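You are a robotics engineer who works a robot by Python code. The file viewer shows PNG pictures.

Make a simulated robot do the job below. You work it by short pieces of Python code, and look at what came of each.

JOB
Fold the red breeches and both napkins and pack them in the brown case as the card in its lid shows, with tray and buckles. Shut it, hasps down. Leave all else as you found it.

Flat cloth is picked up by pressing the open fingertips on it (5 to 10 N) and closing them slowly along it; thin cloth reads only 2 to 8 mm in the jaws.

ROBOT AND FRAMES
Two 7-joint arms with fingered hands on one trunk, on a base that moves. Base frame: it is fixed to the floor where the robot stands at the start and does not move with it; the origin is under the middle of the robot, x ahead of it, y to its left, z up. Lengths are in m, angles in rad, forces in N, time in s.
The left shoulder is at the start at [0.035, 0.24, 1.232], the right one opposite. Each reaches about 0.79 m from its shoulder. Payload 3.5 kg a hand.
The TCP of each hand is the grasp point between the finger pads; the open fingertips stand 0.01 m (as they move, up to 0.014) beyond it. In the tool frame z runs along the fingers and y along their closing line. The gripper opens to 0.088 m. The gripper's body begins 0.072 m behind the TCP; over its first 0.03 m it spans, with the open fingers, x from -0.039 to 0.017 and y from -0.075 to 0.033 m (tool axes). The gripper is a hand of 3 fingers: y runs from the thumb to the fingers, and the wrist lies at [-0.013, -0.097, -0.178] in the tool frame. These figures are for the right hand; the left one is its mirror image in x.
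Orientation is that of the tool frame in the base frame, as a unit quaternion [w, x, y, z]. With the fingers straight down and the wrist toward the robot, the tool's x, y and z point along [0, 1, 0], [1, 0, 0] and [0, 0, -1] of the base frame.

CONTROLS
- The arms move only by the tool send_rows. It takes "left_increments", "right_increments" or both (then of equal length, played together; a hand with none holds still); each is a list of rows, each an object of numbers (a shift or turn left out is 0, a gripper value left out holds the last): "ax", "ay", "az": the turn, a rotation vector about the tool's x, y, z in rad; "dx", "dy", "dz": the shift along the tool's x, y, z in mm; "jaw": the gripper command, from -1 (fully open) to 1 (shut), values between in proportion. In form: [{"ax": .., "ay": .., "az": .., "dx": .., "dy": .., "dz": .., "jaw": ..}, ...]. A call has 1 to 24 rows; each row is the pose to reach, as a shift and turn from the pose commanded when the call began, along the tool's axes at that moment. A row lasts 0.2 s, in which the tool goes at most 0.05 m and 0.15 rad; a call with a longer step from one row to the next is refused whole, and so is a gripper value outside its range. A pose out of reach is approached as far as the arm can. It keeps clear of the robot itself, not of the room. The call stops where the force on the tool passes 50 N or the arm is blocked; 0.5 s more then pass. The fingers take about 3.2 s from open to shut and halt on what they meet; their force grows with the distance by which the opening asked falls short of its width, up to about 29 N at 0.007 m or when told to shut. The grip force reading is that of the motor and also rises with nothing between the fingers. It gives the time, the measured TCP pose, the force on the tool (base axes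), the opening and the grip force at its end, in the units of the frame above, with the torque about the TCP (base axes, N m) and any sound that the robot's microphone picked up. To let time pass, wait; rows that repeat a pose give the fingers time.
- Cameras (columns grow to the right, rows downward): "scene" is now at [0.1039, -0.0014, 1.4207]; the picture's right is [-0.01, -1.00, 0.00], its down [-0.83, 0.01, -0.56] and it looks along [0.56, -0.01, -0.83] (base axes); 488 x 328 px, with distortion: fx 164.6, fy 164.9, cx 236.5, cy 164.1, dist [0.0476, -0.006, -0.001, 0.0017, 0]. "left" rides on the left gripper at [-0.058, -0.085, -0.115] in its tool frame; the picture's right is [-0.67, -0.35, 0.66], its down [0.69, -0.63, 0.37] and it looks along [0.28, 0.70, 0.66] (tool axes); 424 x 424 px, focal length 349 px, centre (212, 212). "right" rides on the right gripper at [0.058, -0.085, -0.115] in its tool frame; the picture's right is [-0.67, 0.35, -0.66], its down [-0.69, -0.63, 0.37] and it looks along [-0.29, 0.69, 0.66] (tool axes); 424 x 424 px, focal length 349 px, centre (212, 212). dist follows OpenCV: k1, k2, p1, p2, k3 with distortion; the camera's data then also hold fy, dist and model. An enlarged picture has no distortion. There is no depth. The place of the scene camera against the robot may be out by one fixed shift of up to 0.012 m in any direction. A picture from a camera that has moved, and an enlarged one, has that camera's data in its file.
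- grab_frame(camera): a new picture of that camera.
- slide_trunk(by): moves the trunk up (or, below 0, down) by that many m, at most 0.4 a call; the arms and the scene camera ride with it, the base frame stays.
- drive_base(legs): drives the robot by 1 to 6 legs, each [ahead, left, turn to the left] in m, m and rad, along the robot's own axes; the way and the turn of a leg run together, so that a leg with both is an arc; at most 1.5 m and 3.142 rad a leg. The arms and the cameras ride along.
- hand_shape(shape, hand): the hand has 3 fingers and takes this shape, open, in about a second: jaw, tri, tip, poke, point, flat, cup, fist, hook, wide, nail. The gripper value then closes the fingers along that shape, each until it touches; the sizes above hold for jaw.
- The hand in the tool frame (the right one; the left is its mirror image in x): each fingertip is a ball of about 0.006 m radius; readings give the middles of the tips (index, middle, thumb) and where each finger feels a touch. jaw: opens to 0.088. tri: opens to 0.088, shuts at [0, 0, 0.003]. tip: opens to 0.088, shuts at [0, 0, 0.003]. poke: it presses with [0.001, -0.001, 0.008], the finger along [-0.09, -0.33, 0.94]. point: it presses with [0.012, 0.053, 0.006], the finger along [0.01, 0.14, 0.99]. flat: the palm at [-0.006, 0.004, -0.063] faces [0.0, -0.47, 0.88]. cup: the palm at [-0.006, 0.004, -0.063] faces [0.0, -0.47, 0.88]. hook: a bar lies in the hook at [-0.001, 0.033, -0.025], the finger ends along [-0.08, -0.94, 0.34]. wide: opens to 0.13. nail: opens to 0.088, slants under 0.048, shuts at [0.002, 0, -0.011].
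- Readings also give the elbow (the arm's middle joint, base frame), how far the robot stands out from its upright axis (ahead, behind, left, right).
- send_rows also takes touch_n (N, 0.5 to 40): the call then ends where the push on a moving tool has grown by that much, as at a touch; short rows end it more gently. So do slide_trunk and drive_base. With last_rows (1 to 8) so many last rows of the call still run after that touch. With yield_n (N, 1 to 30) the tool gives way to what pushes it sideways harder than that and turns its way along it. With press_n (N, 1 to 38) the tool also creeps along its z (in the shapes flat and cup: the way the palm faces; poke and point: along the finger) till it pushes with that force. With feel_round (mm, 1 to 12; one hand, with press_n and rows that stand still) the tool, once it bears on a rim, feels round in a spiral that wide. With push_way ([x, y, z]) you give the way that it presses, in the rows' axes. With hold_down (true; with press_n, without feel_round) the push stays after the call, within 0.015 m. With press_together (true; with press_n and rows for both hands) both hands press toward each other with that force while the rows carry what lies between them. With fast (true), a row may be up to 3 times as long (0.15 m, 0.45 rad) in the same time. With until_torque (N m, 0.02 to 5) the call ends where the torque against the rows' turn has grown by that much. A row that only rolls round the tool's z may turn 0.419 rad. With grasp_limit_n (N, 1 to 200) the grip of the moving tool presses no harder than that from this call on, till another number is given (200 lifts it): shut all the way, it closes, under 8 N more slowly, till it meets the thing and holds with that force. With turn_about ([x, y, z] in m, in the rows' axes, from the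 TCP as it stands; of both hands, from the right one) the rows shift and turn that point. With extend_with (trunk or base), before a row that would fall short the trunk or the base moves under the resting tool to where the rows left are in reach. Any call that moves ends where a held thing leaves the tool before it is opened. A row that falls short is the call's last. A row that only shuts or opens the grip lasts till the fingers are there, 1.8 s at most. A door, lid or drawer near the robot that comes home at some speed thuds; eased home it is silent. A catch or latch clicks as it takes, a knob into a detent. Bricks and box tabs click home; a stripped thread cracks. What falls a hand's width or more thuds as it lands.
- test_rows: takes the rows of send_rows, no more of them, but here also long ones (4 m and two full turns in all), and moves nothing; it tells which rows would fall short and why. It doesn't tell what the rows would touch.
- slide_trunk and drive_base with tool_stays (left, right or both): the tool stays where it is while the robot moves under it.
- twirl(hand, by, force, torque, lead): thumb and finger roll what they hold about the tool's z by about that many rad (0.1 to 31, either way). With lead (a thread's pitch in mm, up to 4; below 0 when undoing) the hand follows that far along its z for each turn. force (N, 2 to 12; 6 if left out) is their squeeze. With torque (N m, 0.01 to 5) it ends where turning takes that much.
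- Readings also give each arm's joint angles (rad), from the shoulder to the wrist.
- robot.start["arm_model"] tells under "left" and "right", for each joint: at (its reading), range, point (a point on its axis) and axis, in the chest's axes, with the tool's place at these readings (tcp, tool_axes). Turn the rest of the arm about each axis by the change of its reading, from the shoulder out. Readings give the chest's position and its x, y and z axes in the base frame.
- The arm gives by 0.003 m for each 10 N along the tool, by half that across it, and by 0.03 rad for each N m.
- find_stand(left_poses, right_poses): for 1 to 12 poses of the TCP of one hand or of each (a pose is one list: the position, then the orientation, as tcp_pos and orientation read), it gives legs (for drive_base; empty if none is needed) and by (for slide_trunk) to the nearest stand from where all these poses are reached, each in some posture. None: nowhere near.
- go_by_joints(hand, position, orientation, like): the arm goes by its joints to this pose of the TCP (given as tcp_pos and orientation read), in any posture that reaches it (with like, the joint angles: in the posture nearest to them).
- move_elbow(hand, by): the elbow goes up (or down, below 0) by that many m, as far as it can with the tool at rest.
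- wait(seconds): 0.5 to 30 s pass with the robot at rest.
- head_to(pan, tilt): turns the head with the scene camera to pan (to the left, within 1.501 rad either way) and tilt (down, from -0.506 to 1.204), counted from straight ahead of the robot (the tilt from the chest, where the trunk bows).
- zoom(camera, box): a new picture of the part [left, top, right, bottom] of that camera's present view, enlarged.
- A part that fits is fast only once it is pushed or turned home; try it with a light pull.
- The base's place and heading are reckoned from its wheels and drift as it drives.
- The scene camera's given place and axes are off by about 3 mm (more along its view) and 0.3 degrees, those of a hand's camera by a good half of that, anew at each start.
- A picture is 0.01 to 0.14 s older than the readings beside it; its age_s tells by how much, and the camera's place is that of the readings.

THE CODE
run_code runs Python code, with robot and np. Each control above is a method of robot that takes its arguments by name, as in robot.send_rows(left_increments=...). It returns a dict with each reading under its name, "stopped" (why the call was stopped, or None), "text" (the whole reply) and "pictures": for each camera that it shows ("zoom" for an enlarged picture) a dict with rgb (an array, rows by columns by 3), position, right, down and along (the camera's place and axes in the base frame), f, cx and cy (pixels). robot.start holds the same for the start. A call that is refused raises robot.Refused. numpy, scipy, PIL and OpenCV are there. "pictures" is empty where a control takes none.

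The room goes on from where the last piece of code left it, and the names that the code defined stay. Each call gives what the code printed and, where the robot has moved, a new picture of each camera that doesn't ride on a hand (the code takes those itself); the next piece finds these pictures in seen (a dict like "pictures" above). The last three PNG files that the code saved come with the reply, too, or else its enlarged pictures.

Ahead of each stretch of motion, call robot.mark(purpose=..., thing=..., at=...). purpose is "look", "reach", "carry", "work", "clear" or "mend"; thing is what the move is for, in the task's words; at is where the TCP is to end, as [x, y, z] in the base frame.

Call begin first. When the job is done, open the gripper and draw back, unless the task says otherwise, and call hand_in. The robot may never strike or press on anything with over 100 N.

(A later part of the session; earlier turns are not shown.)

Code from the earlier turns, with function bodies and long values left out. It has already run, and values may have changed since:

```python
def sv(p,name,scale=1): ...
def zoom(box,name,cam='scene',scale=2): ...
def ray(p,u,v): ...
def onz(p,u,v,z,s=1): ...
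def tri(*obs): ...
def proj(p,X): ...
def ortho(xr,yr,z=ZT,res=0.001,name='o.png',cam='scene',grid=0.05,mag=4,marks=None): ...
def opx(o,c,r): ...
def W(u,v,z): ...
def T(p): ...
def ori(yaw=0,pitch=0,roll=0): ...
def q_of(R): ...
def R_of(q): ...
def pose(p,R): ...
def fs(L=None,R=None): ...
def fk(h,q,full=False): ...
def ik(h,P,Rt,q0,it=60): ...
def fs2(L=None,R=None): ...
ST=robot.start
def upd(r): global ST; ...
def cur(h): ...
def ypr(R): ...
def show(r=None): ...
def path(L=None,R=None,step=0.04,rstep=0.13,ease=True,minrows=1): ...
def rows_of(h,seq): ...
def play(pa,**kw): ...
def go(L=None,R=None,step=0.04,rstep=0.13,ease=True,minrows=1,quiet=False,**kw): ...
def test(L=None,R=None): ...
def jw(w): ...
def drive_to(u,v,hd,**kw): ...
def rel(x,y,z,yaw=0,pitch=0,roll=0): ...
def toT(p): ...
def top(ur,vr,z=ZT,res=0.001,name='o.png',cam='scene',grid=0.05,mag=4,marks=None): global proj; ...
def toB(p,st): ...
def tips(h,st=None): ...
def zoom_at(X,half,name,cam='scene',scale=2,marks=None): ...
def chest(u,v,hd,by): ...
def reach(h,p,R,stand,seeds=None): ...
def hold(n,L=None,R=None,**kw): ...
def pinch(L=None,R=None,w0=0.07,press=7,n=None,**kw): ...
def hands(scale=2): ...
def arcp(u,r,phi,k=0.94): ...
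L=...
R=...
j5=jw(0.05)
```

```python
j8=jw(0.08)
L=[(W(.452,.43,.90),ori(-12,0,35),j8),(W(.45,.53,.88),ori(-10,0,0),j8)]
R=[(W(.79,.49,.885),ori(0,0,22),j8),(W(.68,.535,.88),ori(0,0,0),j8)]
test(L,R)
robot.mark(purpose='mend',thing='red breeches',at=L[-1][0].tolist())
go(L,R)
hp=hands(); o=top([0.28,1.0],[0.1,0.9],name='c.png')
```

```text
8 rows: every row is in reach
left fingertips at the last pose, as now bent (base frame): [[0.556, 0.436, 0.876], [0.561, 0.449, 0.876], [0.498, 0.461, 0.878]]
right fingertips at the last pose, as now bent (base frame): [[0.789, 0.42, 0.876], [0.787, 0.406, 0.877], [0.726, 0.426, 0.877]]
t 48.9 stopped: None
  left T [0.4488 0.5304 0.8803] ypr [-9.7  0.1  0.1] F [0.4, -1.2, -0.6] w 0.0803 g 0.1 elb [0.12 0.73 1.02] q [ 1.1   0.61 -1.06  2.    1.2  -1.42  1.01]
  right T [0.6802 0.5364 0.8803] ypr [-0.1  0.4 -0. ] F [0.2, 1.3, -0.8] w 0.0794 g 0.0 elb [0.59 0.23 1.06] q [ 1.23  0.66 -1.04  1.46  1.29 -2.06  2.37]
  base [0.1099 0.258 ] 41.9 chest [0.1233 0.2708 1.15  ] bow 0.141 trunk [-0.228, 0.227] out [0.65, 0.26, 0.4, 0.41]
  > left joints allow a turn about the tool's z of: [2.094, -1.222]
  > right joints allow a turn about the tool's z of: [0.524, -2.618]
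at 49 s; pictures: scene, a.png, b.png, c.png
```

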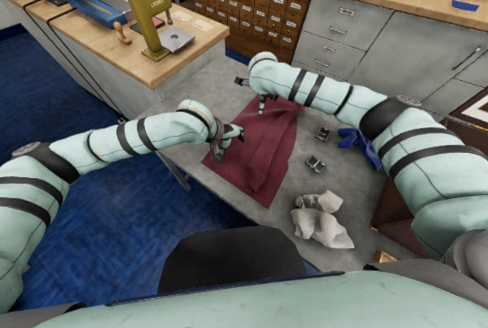

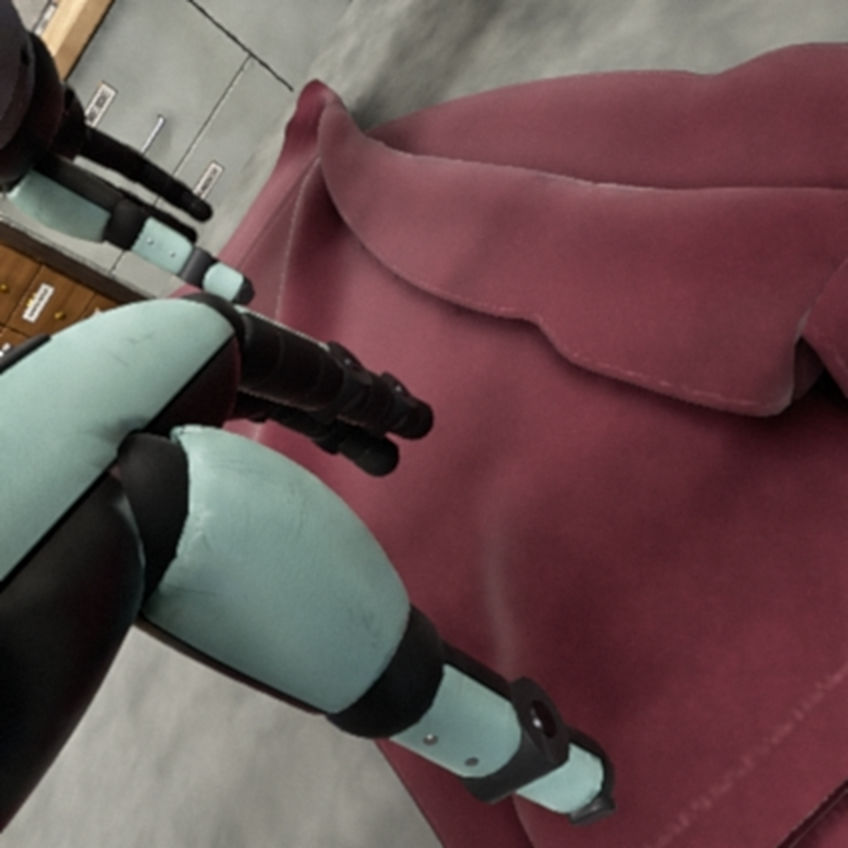

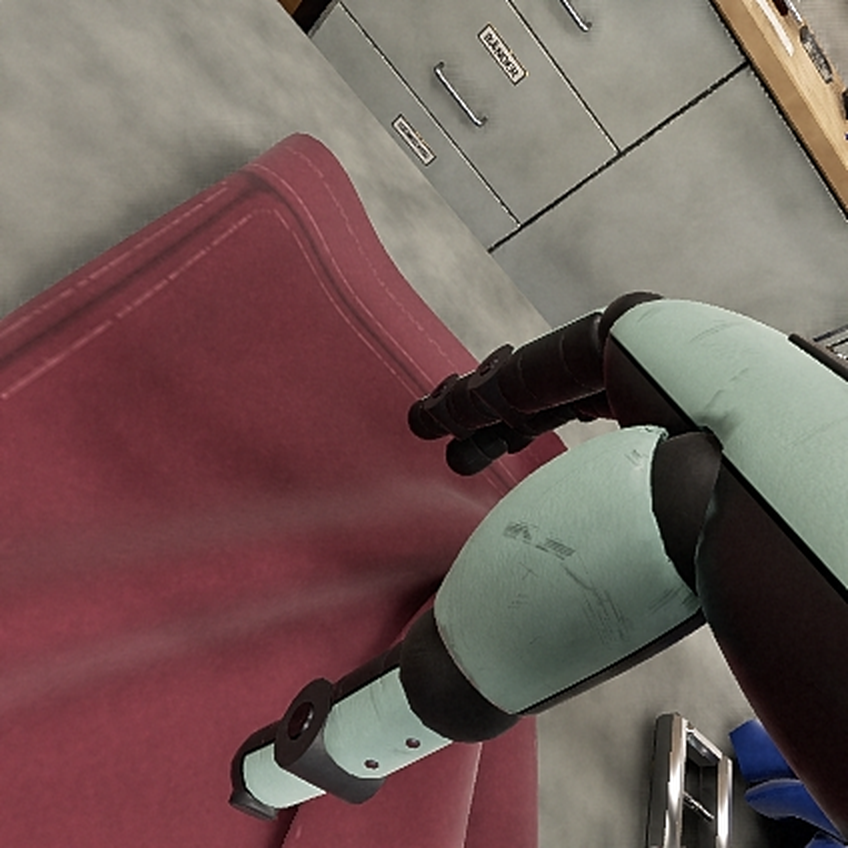

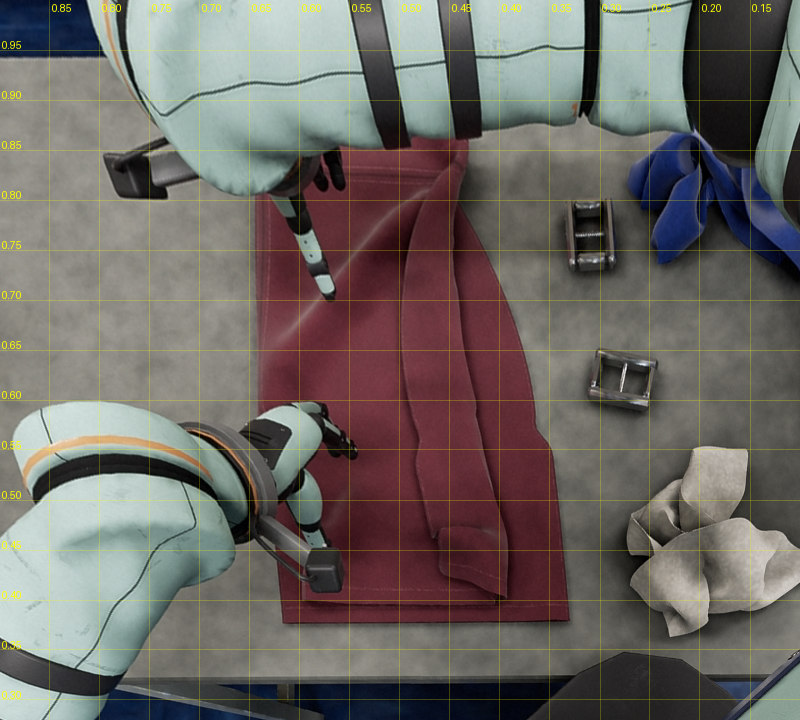

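```python
def oray(o,c,r):
    P=np.array([o['xr'][1]-r*o['res'],o['yr'][1]-c*o['res'],o['z']]);C=np.array(o['cam']['position']);d=P-C;return C,d/np.linalg.norm(d)
def hray(p,u,v,s=2):
    return ray(toT(p),(u+.5)/s-.5,(v+.5)/s-.5)
def meet(*rs):
    A=np.zeros((3,3));b=np.zeros(3)
    for o_,d in rs: M=np.eye(3)-np.outer(d,d);A+=M;b+=M@o_
    x=np.linalg.solve(A,b);return x.round(4),[round(float(np.linalg.norm((np.eye(3)-np.outer(d,d))@(x-o_))),4) for o_,d in rs]
def oz(o,c,r,z):
    C,d=oray(o,c,r);return (C+d*(z-C[2])/d[2]).round(4)
print(meet(oray(o,421,437),hray(hp['left'],538,321)))
print(meet(oray(o,432,537),hray(hp['left'],778,412)))
print(meet(oray(o,536,428),hray(hp['left'],720,73)))
print(meet(oray(o,461,165),hray(hp['left'],330,102)))
```

```text
(array([0.5548, 0.475 , 0.8053]), [0.0018, 0.0018])
(array([0.4471, 0.4607, 0.8248]), [0.0022, 0.0022])
(array([0.5645, 0.3625, 0.8018]), [0.0028, 0.0028])
(array([0.8059, 0.4353, 0.8208]), [0.0008, 0.0008])
at 49 s; pictures: none, as the robot has not moved
```

```python
L=[(W(.475,.492,.826),ori(8,0,0),j8)]
R=[(W(.675,.516,.826),ori(0,0,0),j8)]
test(L+[(W(.475,.34,.82),ori(0,0,0),j8)],R+[(W(.675,.37,.82),ori(0,0,0),j8)])
robot.mark(purpose='mend',thing='red breeches',at=W(.475,.34,.82).tolist())
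go(L,R,quiet=True)
hold(7,True,True,press_n=4)
print([T(x) for x in tips('left')],[T(x) for x in tips('right')])
hp=hands(); o=top([0.28,1.0],[0.1,0.9],name='c.png')
```

```text
8 rows: every row is in reach
left fingertips at the last pose, as now bent (base frame): [[0.569, 0.246, 0.817], [0.571, 0.26, 0.816], [0.478, 0.266, 0.818]]
right fingertips at the last pose, as now bent (base frame): [[0.771, 0.255, 0.815], [0.769, 0.241, 0.816], [0.679, 0.265, 0.817]]
t 51.7 stopped: None
  left T [0.4758 0.4914 0.8161] ypr [ 8.1  0.2 -0.3] F [0.3, 0.3, 0.4] w 0.0803 g 0.0 elb [0.16 0.67 0.97] q [ 1.01  0.37 -1.15  1.84  0.88 -1.57  1.41]
  right T [0.6742 0.5151 0.8169] ypr [-0.1 -0.3 -0. ] F [-0.1, 0.5, 0.9] w 0.0797 g 0.1 elb [0.59 0.22 1.03] q [ 1.12  0.67 -1.09  1.47  1.16 -1.93  2.35]
  base [0.1099 0.258 ] 41.9 chest [0.1231 0.2704 1.15  ] bow 0.141 trunk [-0.228, 0.227] out [0.63, 0.26, 0.33, 0.42]
  > left_mean force: [0.56, 0.17, -0.06]
  > right_mean force: [-0.63, 0.56, 0.45]
  > left joints allow a turn about the tool's z of: [2.094, -1.047]
  > right joints allow a turn about the tool's z of: [0.698, -2.618]
[array([0.5222, 0.4931, 0.8134]), array([0.52  , 0.5064, 0.8124]), array([0.4294, 0.4851, 0.8147])] [array([0.7197, 0.5204, 0.8126]), array([0.7205, 0.5068, 0.8142]), array([0.6273, 0.5155, 0.8155])]
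at 52 s; pictures: scene, a.png, b.png, c.png
```

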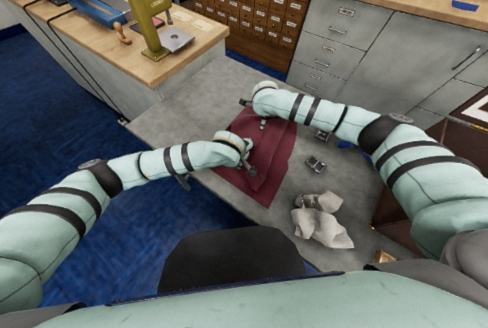

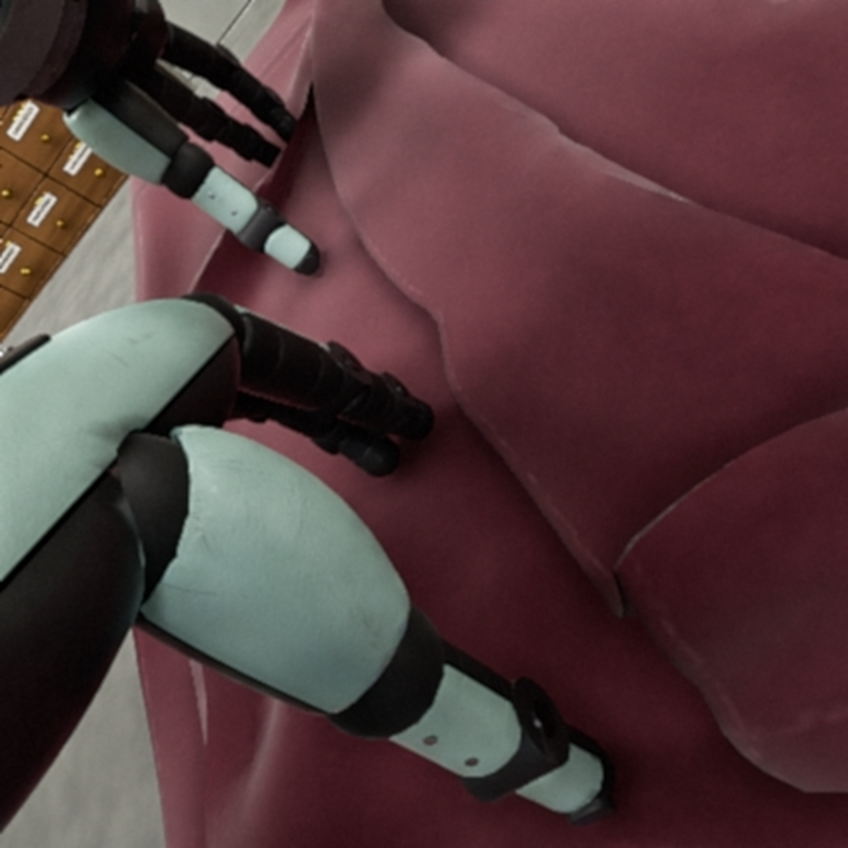

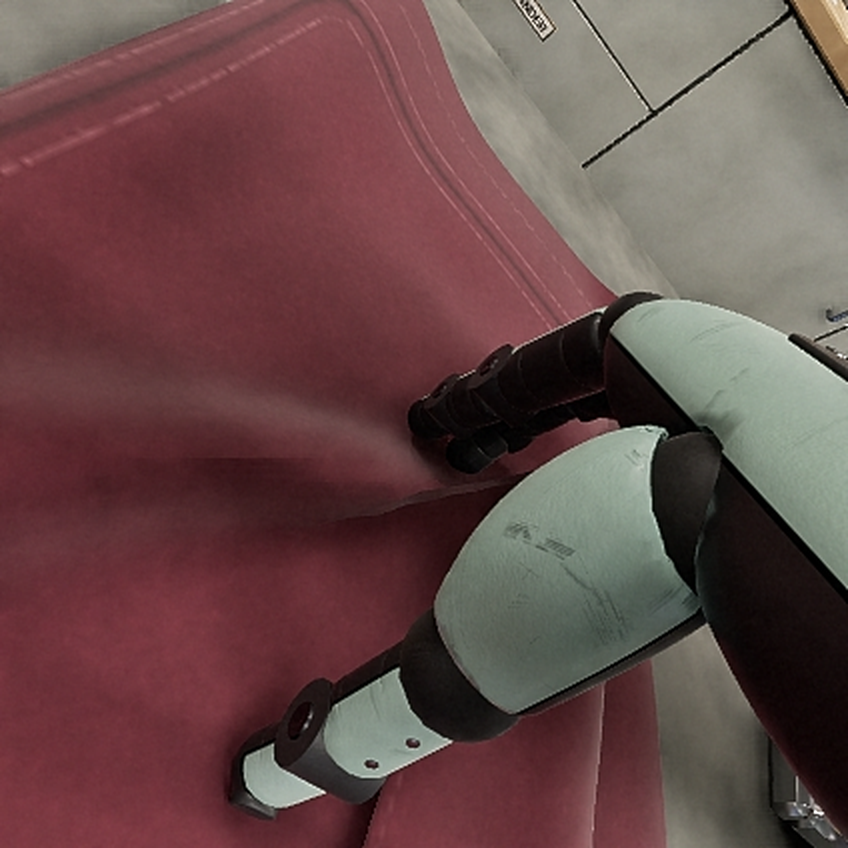

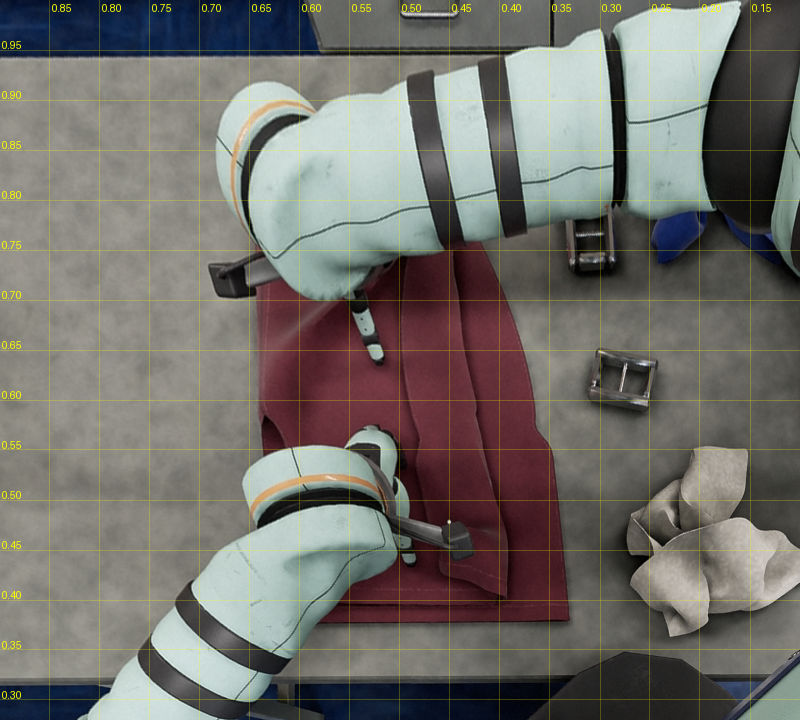

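```python
upd(robot.move_elbow(hand='right',by=0.06));show()
go(L=[(W(.470,.425,.816),ori(6,1.5,0),j8)],R=[(W(.675,.452,.8165),ori(0,1.5,0),j8)],step=0.012)
hp=hands(); o=top([0.28,1.0],[0.1,0.9],name='c.png')
```

```text
t 52.6 stopped: None
  left T [0.4755 0.4916 0.816 ] ypr [ 8.1  0.2 -0.3] F [0.8, 0.0, 0.5] w 0.0803 g 0.0 elb [0.15 0.67 0.97] q [ 1.01  0.37 -1.15  1.84  0.88 -1.57  1.41]
  right T [0.674  0.5156 0.8165] ypr [-0.  -0.1  0.1] F [-0.5, 0.7, 1.5] w 0.0797 g 0.1 elb [0.6  0.23 1.1 ] q [ 1.36  0.74 -1.47  1.48  1.3  -1.71  2.46]
  base [0.1099 0.258 ] 41.9 chest [0.123  0.2708 1.1501] bow 0.141 trunk [-0.228, 0.227] out [0.64, 0.26, 0.33, 0.42]
t 55.0 stopped: None
  left T [0.4699 0.4245 0.8156] ypr [ 5.9  1.4 -0. ] F [0.8, -1.1, -0.1] w 0.0803 g 0.0 elb [0.17 0.64 0.95] q [ 0.98  0.23 -1.21  1.85  0.82 -1.68  1.51]
  right T [0.6755 0.4519 0.8165] ypr [0.1 1.2 0. ] F [-0.6, 0.5, 0.6] w 0.0794 g 0.1 elb [0.62 0.18 1.1 ] q [ 1.3   0.92 -1.48  1.73  1.24 -1.74  2.54]
  base [0.1099 0.258 ] 41.9 chest [0.1233 0.2701 1.1502] bow 0.141 trunk [-0.228, 0.227] out [0.59, 0.26, 0.31, 0.47]
  > left joints allow a turn about the tool's z of: [2.094, -0.873]
  > right joints allow a turn about the tool's z of: [0.349, -1.222]
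at 55 s; pictures: scene, a.png, b.png, c.png
```

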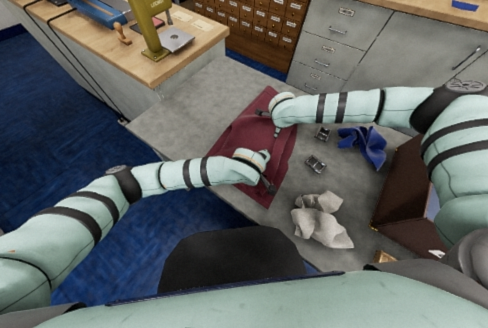

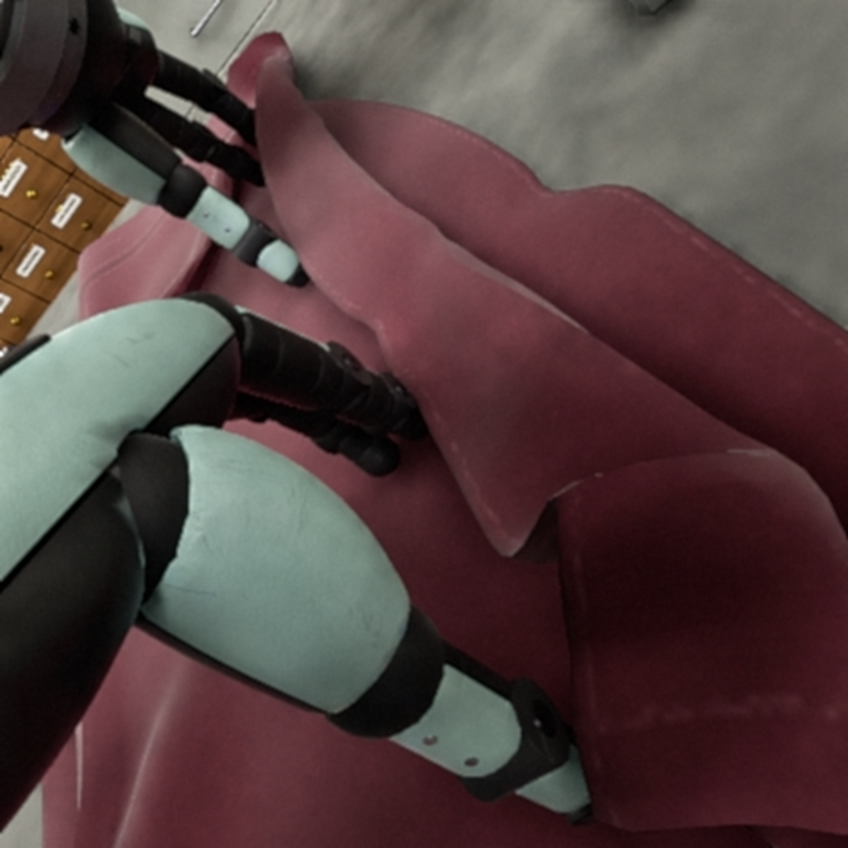

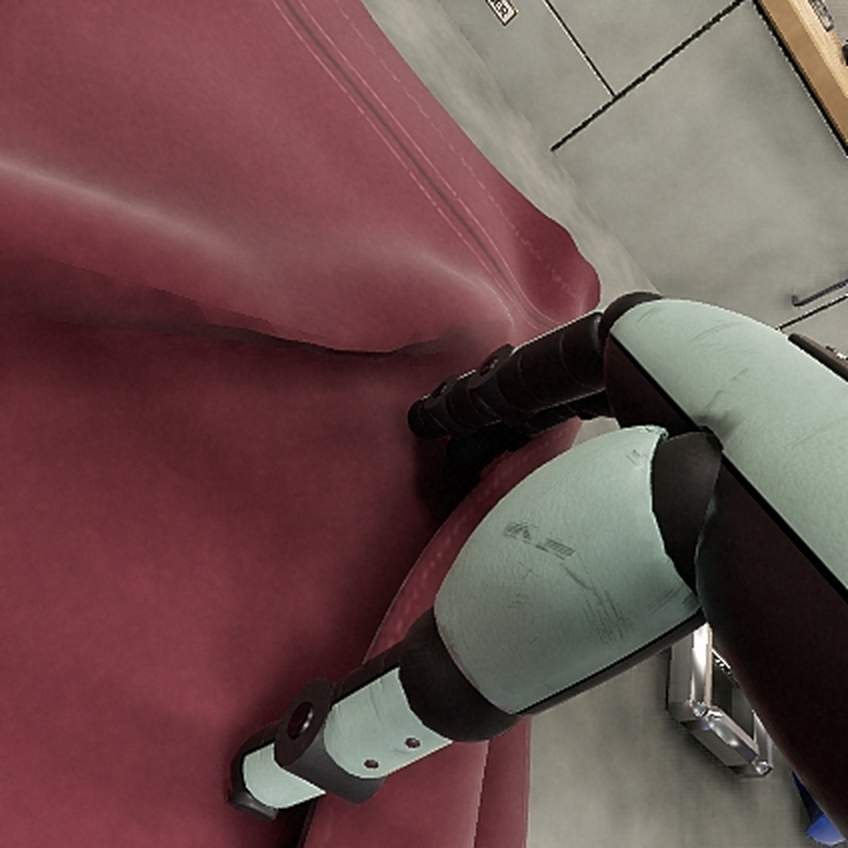

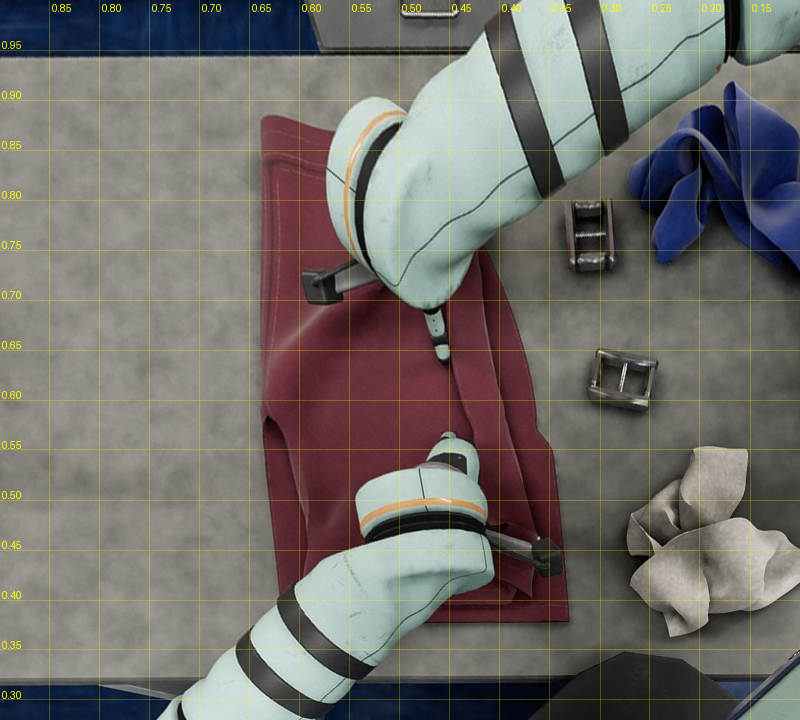

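```python
L=[(W(.465,.385,.817),ori(2,1.5,0),j8),(W(.462,.345,.820),ori(-3,1.5,0),j8),(W(.462,.335,.86),ori(-5,0,0),j8)]
R=[(W(.675,.42,.818),ori(0,1.5,3),j8),(W(.675,.385,.821),ori(0,1.5,6),j8),(W(.675,.378,.86),ori(0,0,8),j8)]
test(L,R)
go(L,R,step=0.015)
hp=hands(); o=top([0.28,1.0],[0.1,0.9],name='c.png')
```

```text
4 rows: every row is in reach
left fingertips at the last pose, as now bent (base frame): [[0.553, 0.24, 0.857], [0.557, 0.254, 0.856], [0.464, 0.268, 0.857]]
right fingertips at the last pose, as now bent (base frame): [[0.772, 0.263, 0.857], [0.771, 0.249, 0.856], [0.681, 0.273, 0.858]]
t 57.4 stopped: None
  left T [0.4617 0.3342 0.8594] ypr [-4.9  0.2  0. ] F [0.7, -1.3, 0.3] w 0.0803 g 0.2 elb [0.22 0.59 0.96] q [ 1.06  0.03 -1.22  1.86  0.96 -1.84  1.51]
  right T [0.6751 0.3786 0.8603] ypr [-0.2  0.4  8.1] F [-1.3, 1.1, -1.6] w 0.0794 g 0.1 elb [0.62 0.08 1.14] q [ 1.25  1.27 -1.45  2.08  1.15 -1.61  2.59]
  base [0.1099 0.258 ] 41.9 chest [0.1235 0.2692 1.1498] bow 0.141 trunk [-0.228, 0.227] out [0.54, 0.26, 0.31, 0.55]
  > left joints allow a turn about the tool's z of: [1.92, -0.524]
  > right joints allow a turn about the tool's z of: [0.349, -1.222]
at 57 s; pictures: scene, a.png, b.png, c.png
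```

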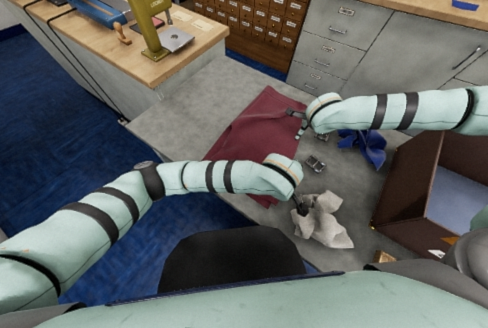

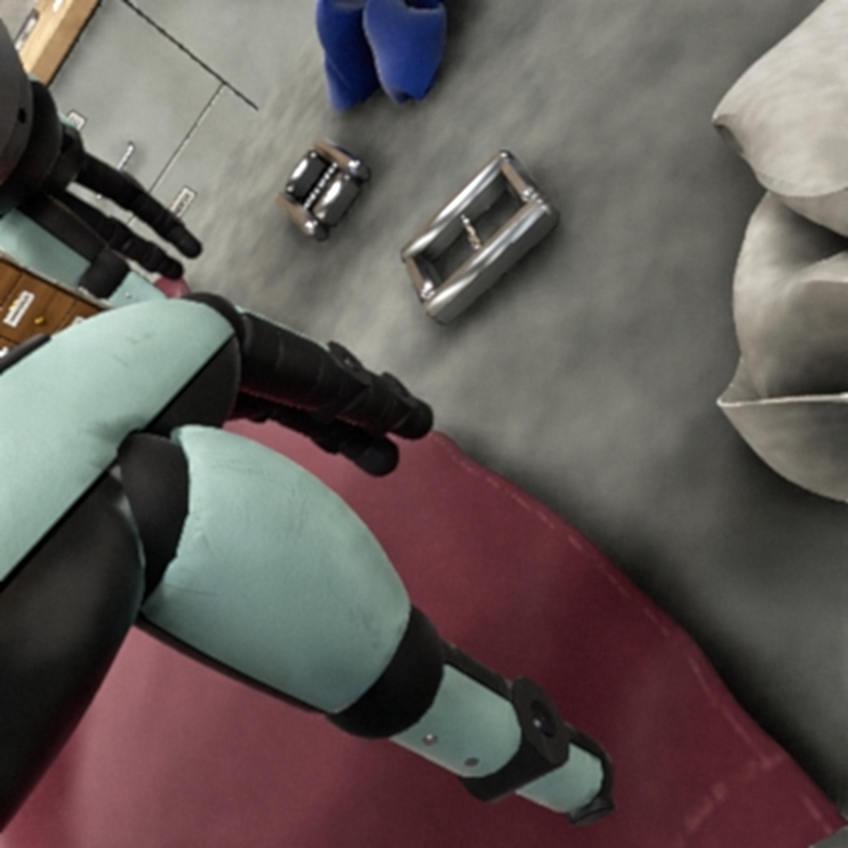

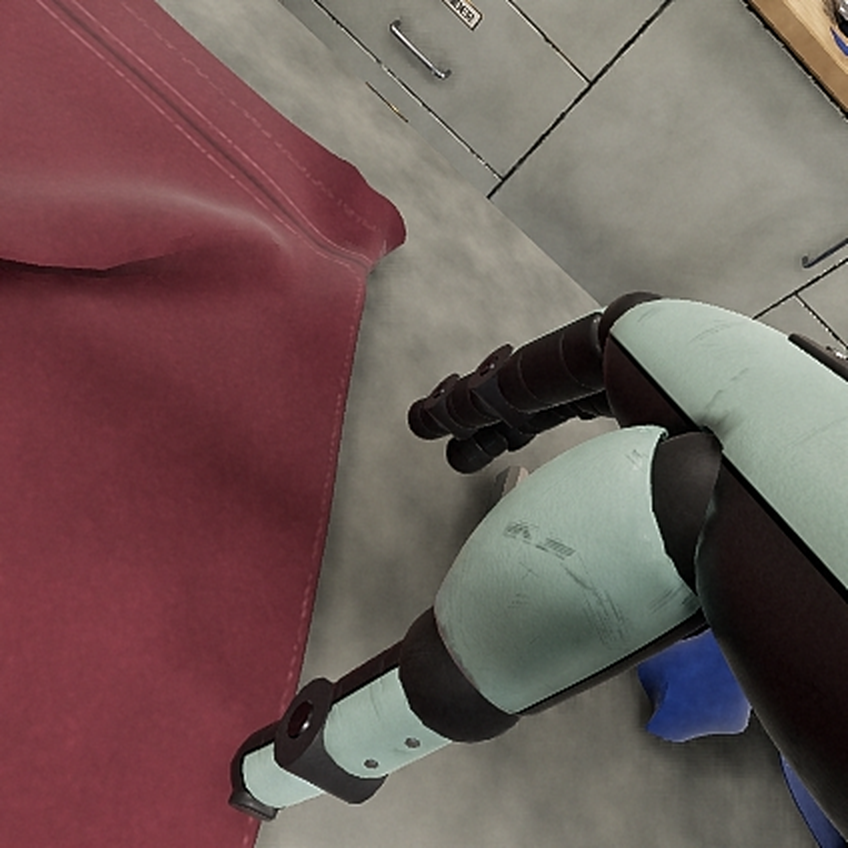

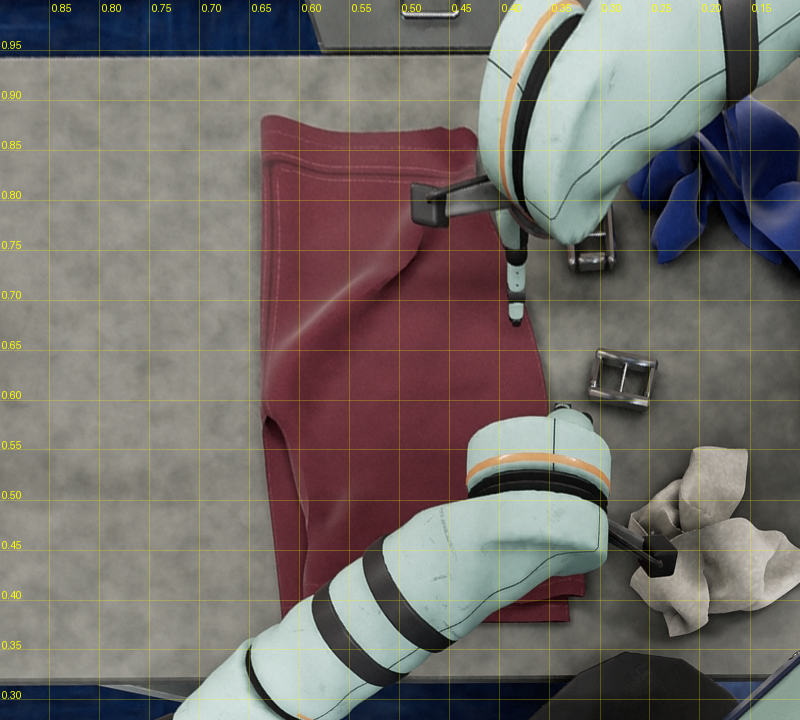

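```python
robot.mark(purpose='reach',thing='red breeches',at=W(.613,.60,.815).tolist())
pl_=rel(0.44,0.24,0.98,0);pr_=rel(0.46,-0.24,0.98,0)
L=[(W(.45,.42,.93),ori(8),-1),pl_+(-1,)]
R=[(W(.66,.385,.92),ori(12,0,4),-1),pr_+(-1,)]
test(L,R)
go(L,R)
drive_to(0.08,0.50,0)
o=top([0.28,1.0],[0.1,0.9],name='c.png')
```

```text
14 rows: every row is in reach
left fingertips at the last pose, as now bent (base frame): [[0.433, 0.697, 0.979], [0.425, 0.709, 0.978], [0.352, 0.651, 0.979]]
right fingertips at the last pose, as now bent (base frame): [[0.702, 0.312, 0.976], [0.71, 0.301, 0.977], [0.627, 0.258, 0.978]]
t 60.6 stopped: None
  left T [0.2768 0.7314 0.9817] ypr [41.8  0.2  0.3] F [-0.1, -1.7, 0.3] w 0.0861 g 0.1 elb [-0.06  0.76  1.06] q [ 0.7   1.13 -0.36  2.37  1.56 -2.04  1.71]
  right T [0.6119 0.3878 0.9801] ypr [41.8 -0.1  0.1] F [0.2, 2.1, -0.3] w 0.0864 g 0.0 elb [0.6  0.04 1.21] q [ 1.43  1.5  -1.3   2.33  1.39 -1.38  1.74]
  base [0.1099 0.258 ] 41.9 chest [0.1217 0.2698 1.1511] bow 0.139 trunk [-0.228, 0.227] out [0.52, 0.26, 0.56, 0.57]
  > left joints allow a turn about the tool's z of: [2.269, -0.698]
  > right joints allow a turn about the tool's z of: [0.873, -2.269]
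t 63.4 stopped: None
  left T [0.524  0.7363 0.9814] ypr [-0.8  0.1  0.2] F [-0.7, -1.0, 0.2] w 0.0861 g 0.1 elb [0.3  0.98 1.06] q [ 0.7   1.13 -0.35  2.37  1.56 -2.04  1.71]
  right T [0.539  0.2565 0.9802] ypr [-0.7 -0.   0.2] F [-1.0, 1.3, 1.4] w 0.0864 g 0.0 elb [0.29 0.   1.21] q [ 1.44  1.5  -1.3   2.33  1.39 -1.38  1.74]
  base [0.0842 0.4974] -0.4 chest [0.0979 0.5007 1.1511] bow 0.139 trunk [-0.228, 0.227] out [0.52, 0.26, 0.56, 0.56]
at 63 s; pictures: scene, c.png
```

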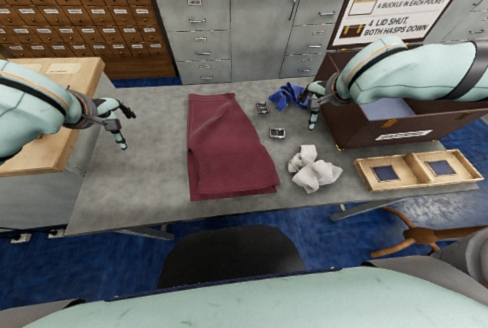

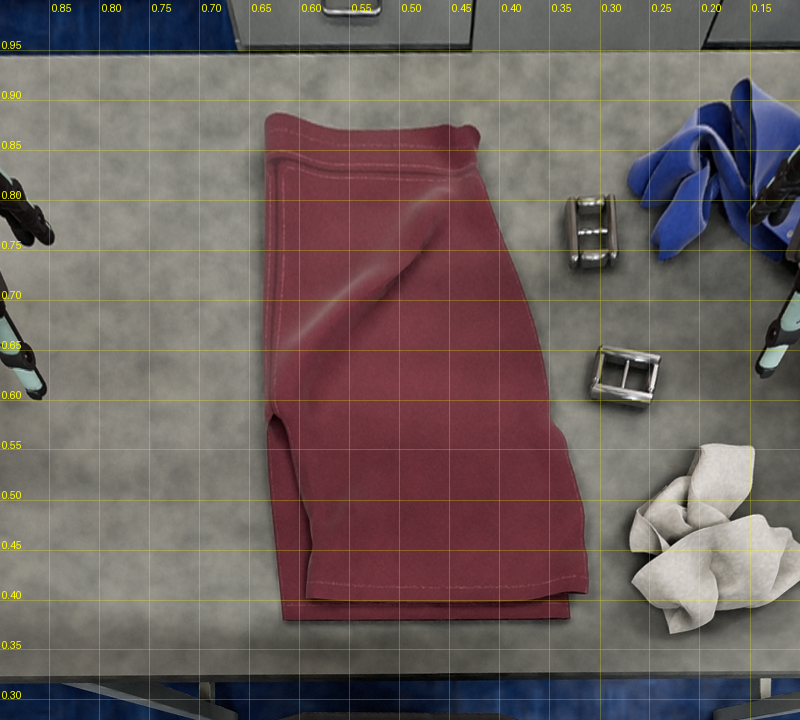

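```python
L=[(W(.60,.63,.89),ori(0),-1),(W(.618,.594,.826),ori(0,1,0),-1)]
R=[(W(.60,.385,.89),ori(0),-1),(W(.618,.414,.826),ori(0,1,0),-1)]
test(L,R)
robot.mark(purpose='reach',thing='red breeches',at=W(.618,.594,.814).tolist())
go(L,R,quiet=True)
hold(8,True,True,press_n=9)
print([T(x) for x in tips('left')],[T(x) for x in tips('right')])
```

```text
7 rows: every row is in reach
left fingertips at the last pose, as now bent (base frame): [[0.753, 0.473, 0.825], [0.756, 0.487, 0.823], [0.656, 0.494, 0.824]]
right fingertips at the last pose, as now bent (base frame): [[0.726, 0.306, 0.824], [0.724, 0.291, 0.823], [0.626, 0.317, 0.824]]
t 67.9 stopped: None
  left T [0.6185 0.5925 0.8108] ypr [-0.   1.1  0.1] F [-0.5, -0.2, 9.7] w 0.0813 g 0.0 elb [0.36 0.84 0.96] q [ 0.83  0.55 -0.84  1.74  0.81 -1.69  1.58]
  right T [0.6182 0.4128 0.8124] ypr [ 0.2  1.4 -0.1] F [-0.7, 3.7, 9.5] w 0.0806 g 0.1 elb [0.42 0.14 1.08] q [ 1.29  0.73 -1.46  1.74  0.96 -1.4   1.95]
  base [0.0842 0.4973] -0.4 chest [0.0956 0.5004 1.1513] bow 0.137 trunk [-0.228, 0.227] out [0.6, 0.26, 0.42, 0.42]
  > left_mean force: [-0.06, -0.77, 3.79]
  > right_mean force: [0.26, 1.37, 3.6]
  > left joints allow a turn about the tool's z of: [2.793, -1.571]
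  > right joints allow a turn about the tool's z of: [0.873, -0.873]
[array([0.6672, 0.5877, 0.8097]), array([0.6684, 0.6021, 0.8087]), array([0.5671, 0.593 , 0.8083])] [array([0.6673, 0.418 , 0.8118]), array([0.6694, 0.4039, 0.8109]), array([0.5677, 0.4116, 0.8106])]
at 68 s; pictures: scene
```

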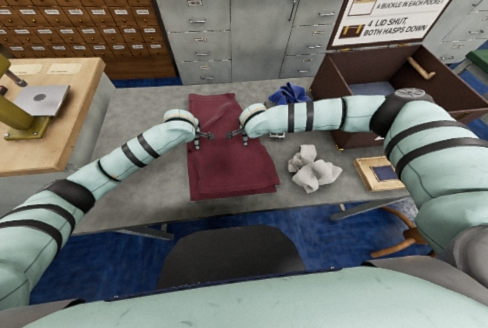

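```python
robot.mark(purpose='work',thing='red breeches',at=W(.618,.594,.814).tolist())
pinch(L=0,R=0,w0=0.086,press=9)
print(ST['left_fingertips'],ST['right_fingertips'])
hp=hands(); o=top([0.28,1.0],[0.1,0.9],name='c.png')
```

```text
t 78.7 stopped: None
  left T [0.6181 0.5926 0.8112] ypr [ 0.1  1.4 -0.1] F [1.2, -1.4, 11.6] w 0.0115 g 28.6 elb [0.36 0.84 0.96] q [ 0.82  0.55 -0.83  1.75  0.81 -1.69  1.57]
  right T [0.6185 0.4135 0.8134] ypr [ 0.2  1.2 -0.1] F [-0.8, 2.7, 9.6] w 0.0096 g 29.1 elb [0.42 0.15 1.08] q [ 1.29  0.73 -1.45  1.74  0.97 -1.4   1.94]
  base [0.0842 0.4973] -0.4 chest [0.0954 0.5004 1.1513] bow 0.137 trunk [-0.228, 0.227] out [0.58, 0.26, 0.42, 0.42]
  > left_mean force: [0.23, -0.82, 8.67]
  > right_mean force: [-0.05, 1.68, 8.86]
  > left joints allow a turn about the tool's z of: [2.793, -1.571]
  > right joints allow a turn about the tool's z of: [0.873, -0.873]
[[-0.0057, 0.0108, 0.0033], [0.0093, 0.0104, 0.0016], [-0.0011, -0.0045, 0.0001]] [[0.0051, 0.0097, 0.0014], [-0.0094, 0.0101, 0.0022], [0.0008, -0.0076, 0.0012]]
at 80 s; pictures: scene, a.png, b.png, c.png
```

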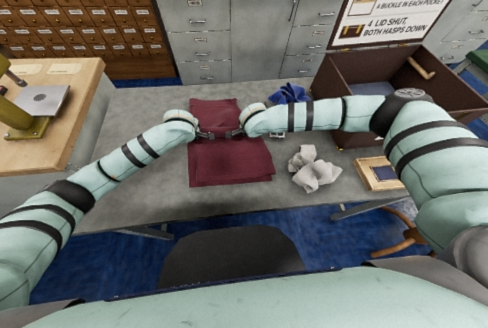

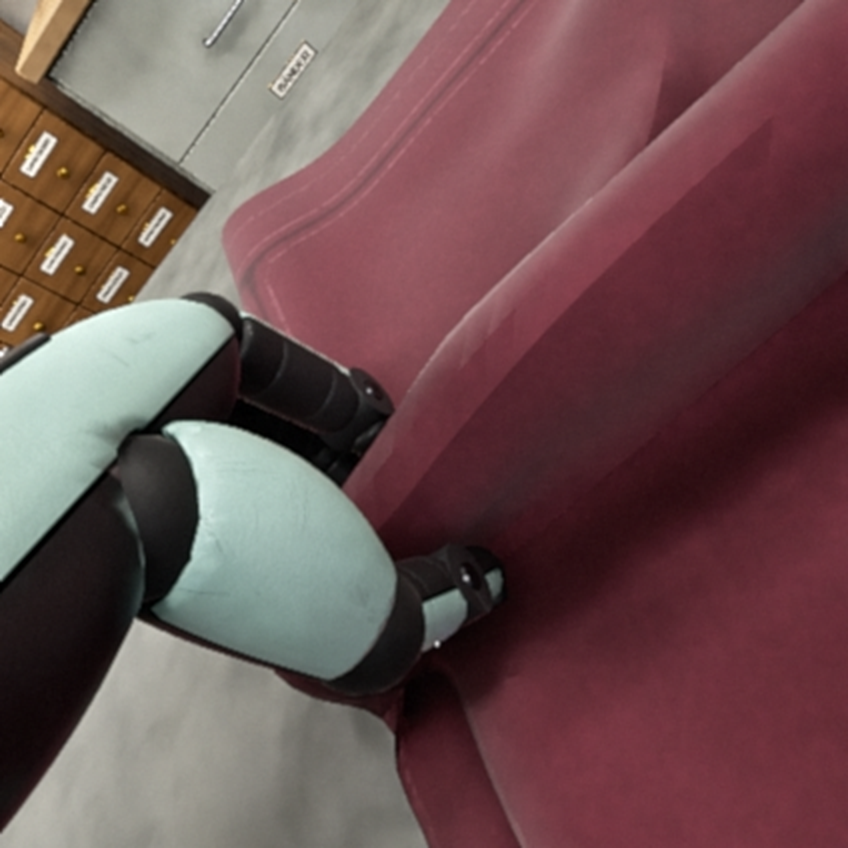

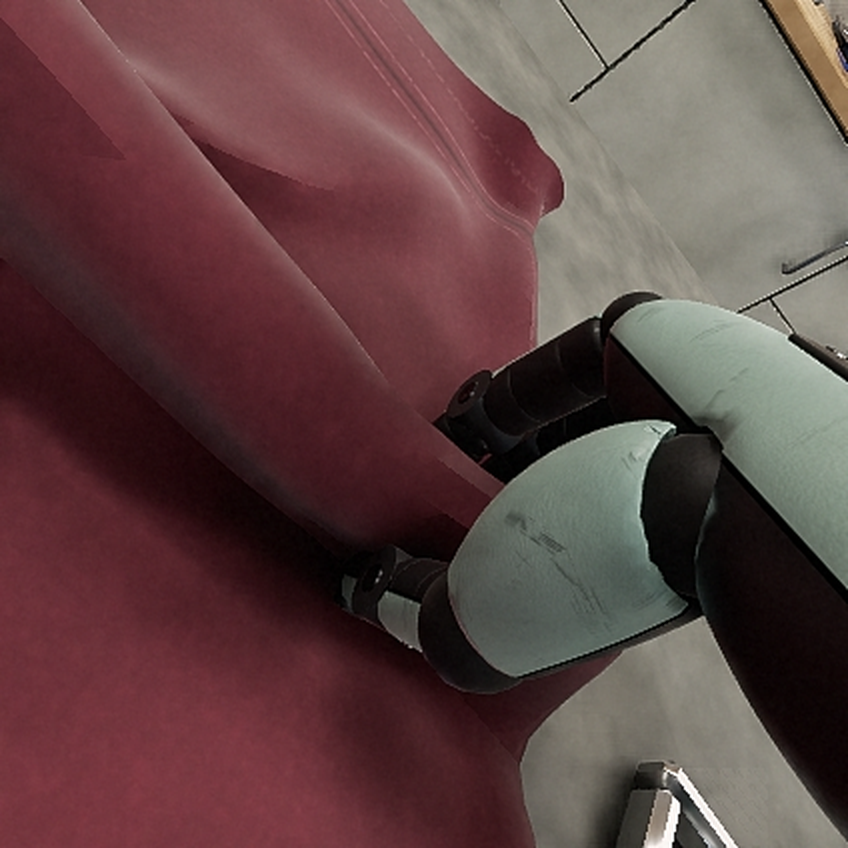

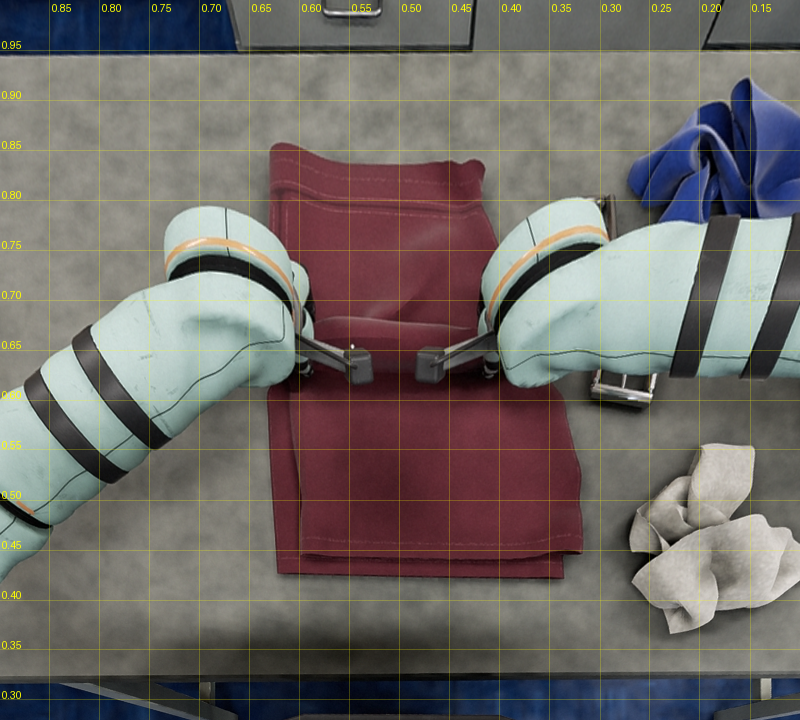

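```python
robot.mark(purpose='carry',thing='red breeches',at=W(.618,.593,1.12).tolist())
go(L=[(W(.618,.593,.90),ori(0)),(W(.618,.593,1.06),ori(0,5))],R=[(W(.618,.413,.90),ori(0)),(W(.618,.413,1.06),ori(0,5))],step=0.025)
hp=hands(); zz=zoom([140,20,340,200],'c.png')
```

```text
t 83.7 stopped: None
  left T [0.6202 0.5927 1.0549] ypr [-0.3  4.5 -0. ] F [-1.3, -2.0, -1.6] w 0.0096 g 29.3 elb [0.43 0.84 1.07] q [ 1.23  0.64 -0.6   1.95  1.57 -2.39  1.93]
  right T [0.6186 0.412  1.0545] ypr [-0.4  4.6 -0. ] F [0.7, 2.0, -1.3] w 0.0074 g 29.4 elb [0.42 0.13 1.22] q [ 1.71  0.94 -1.26  1.95  1.57 -1.73  1.95]
  base [0.0842 0.4973] -0.4 chest [0.0991 0.5001 1.1514] bow 0.14 trunk [-0.228, 0.227] out [0.58, 0.26, 0.41, 0.43]
  > left joints allow a turn about the tool's z of: [2.443, -1.571]
  > right joints allow a turn about the tool's z of: [1.571, -2.443]
at 85 s; pictures: scene, a.png, b.png, c.png
```

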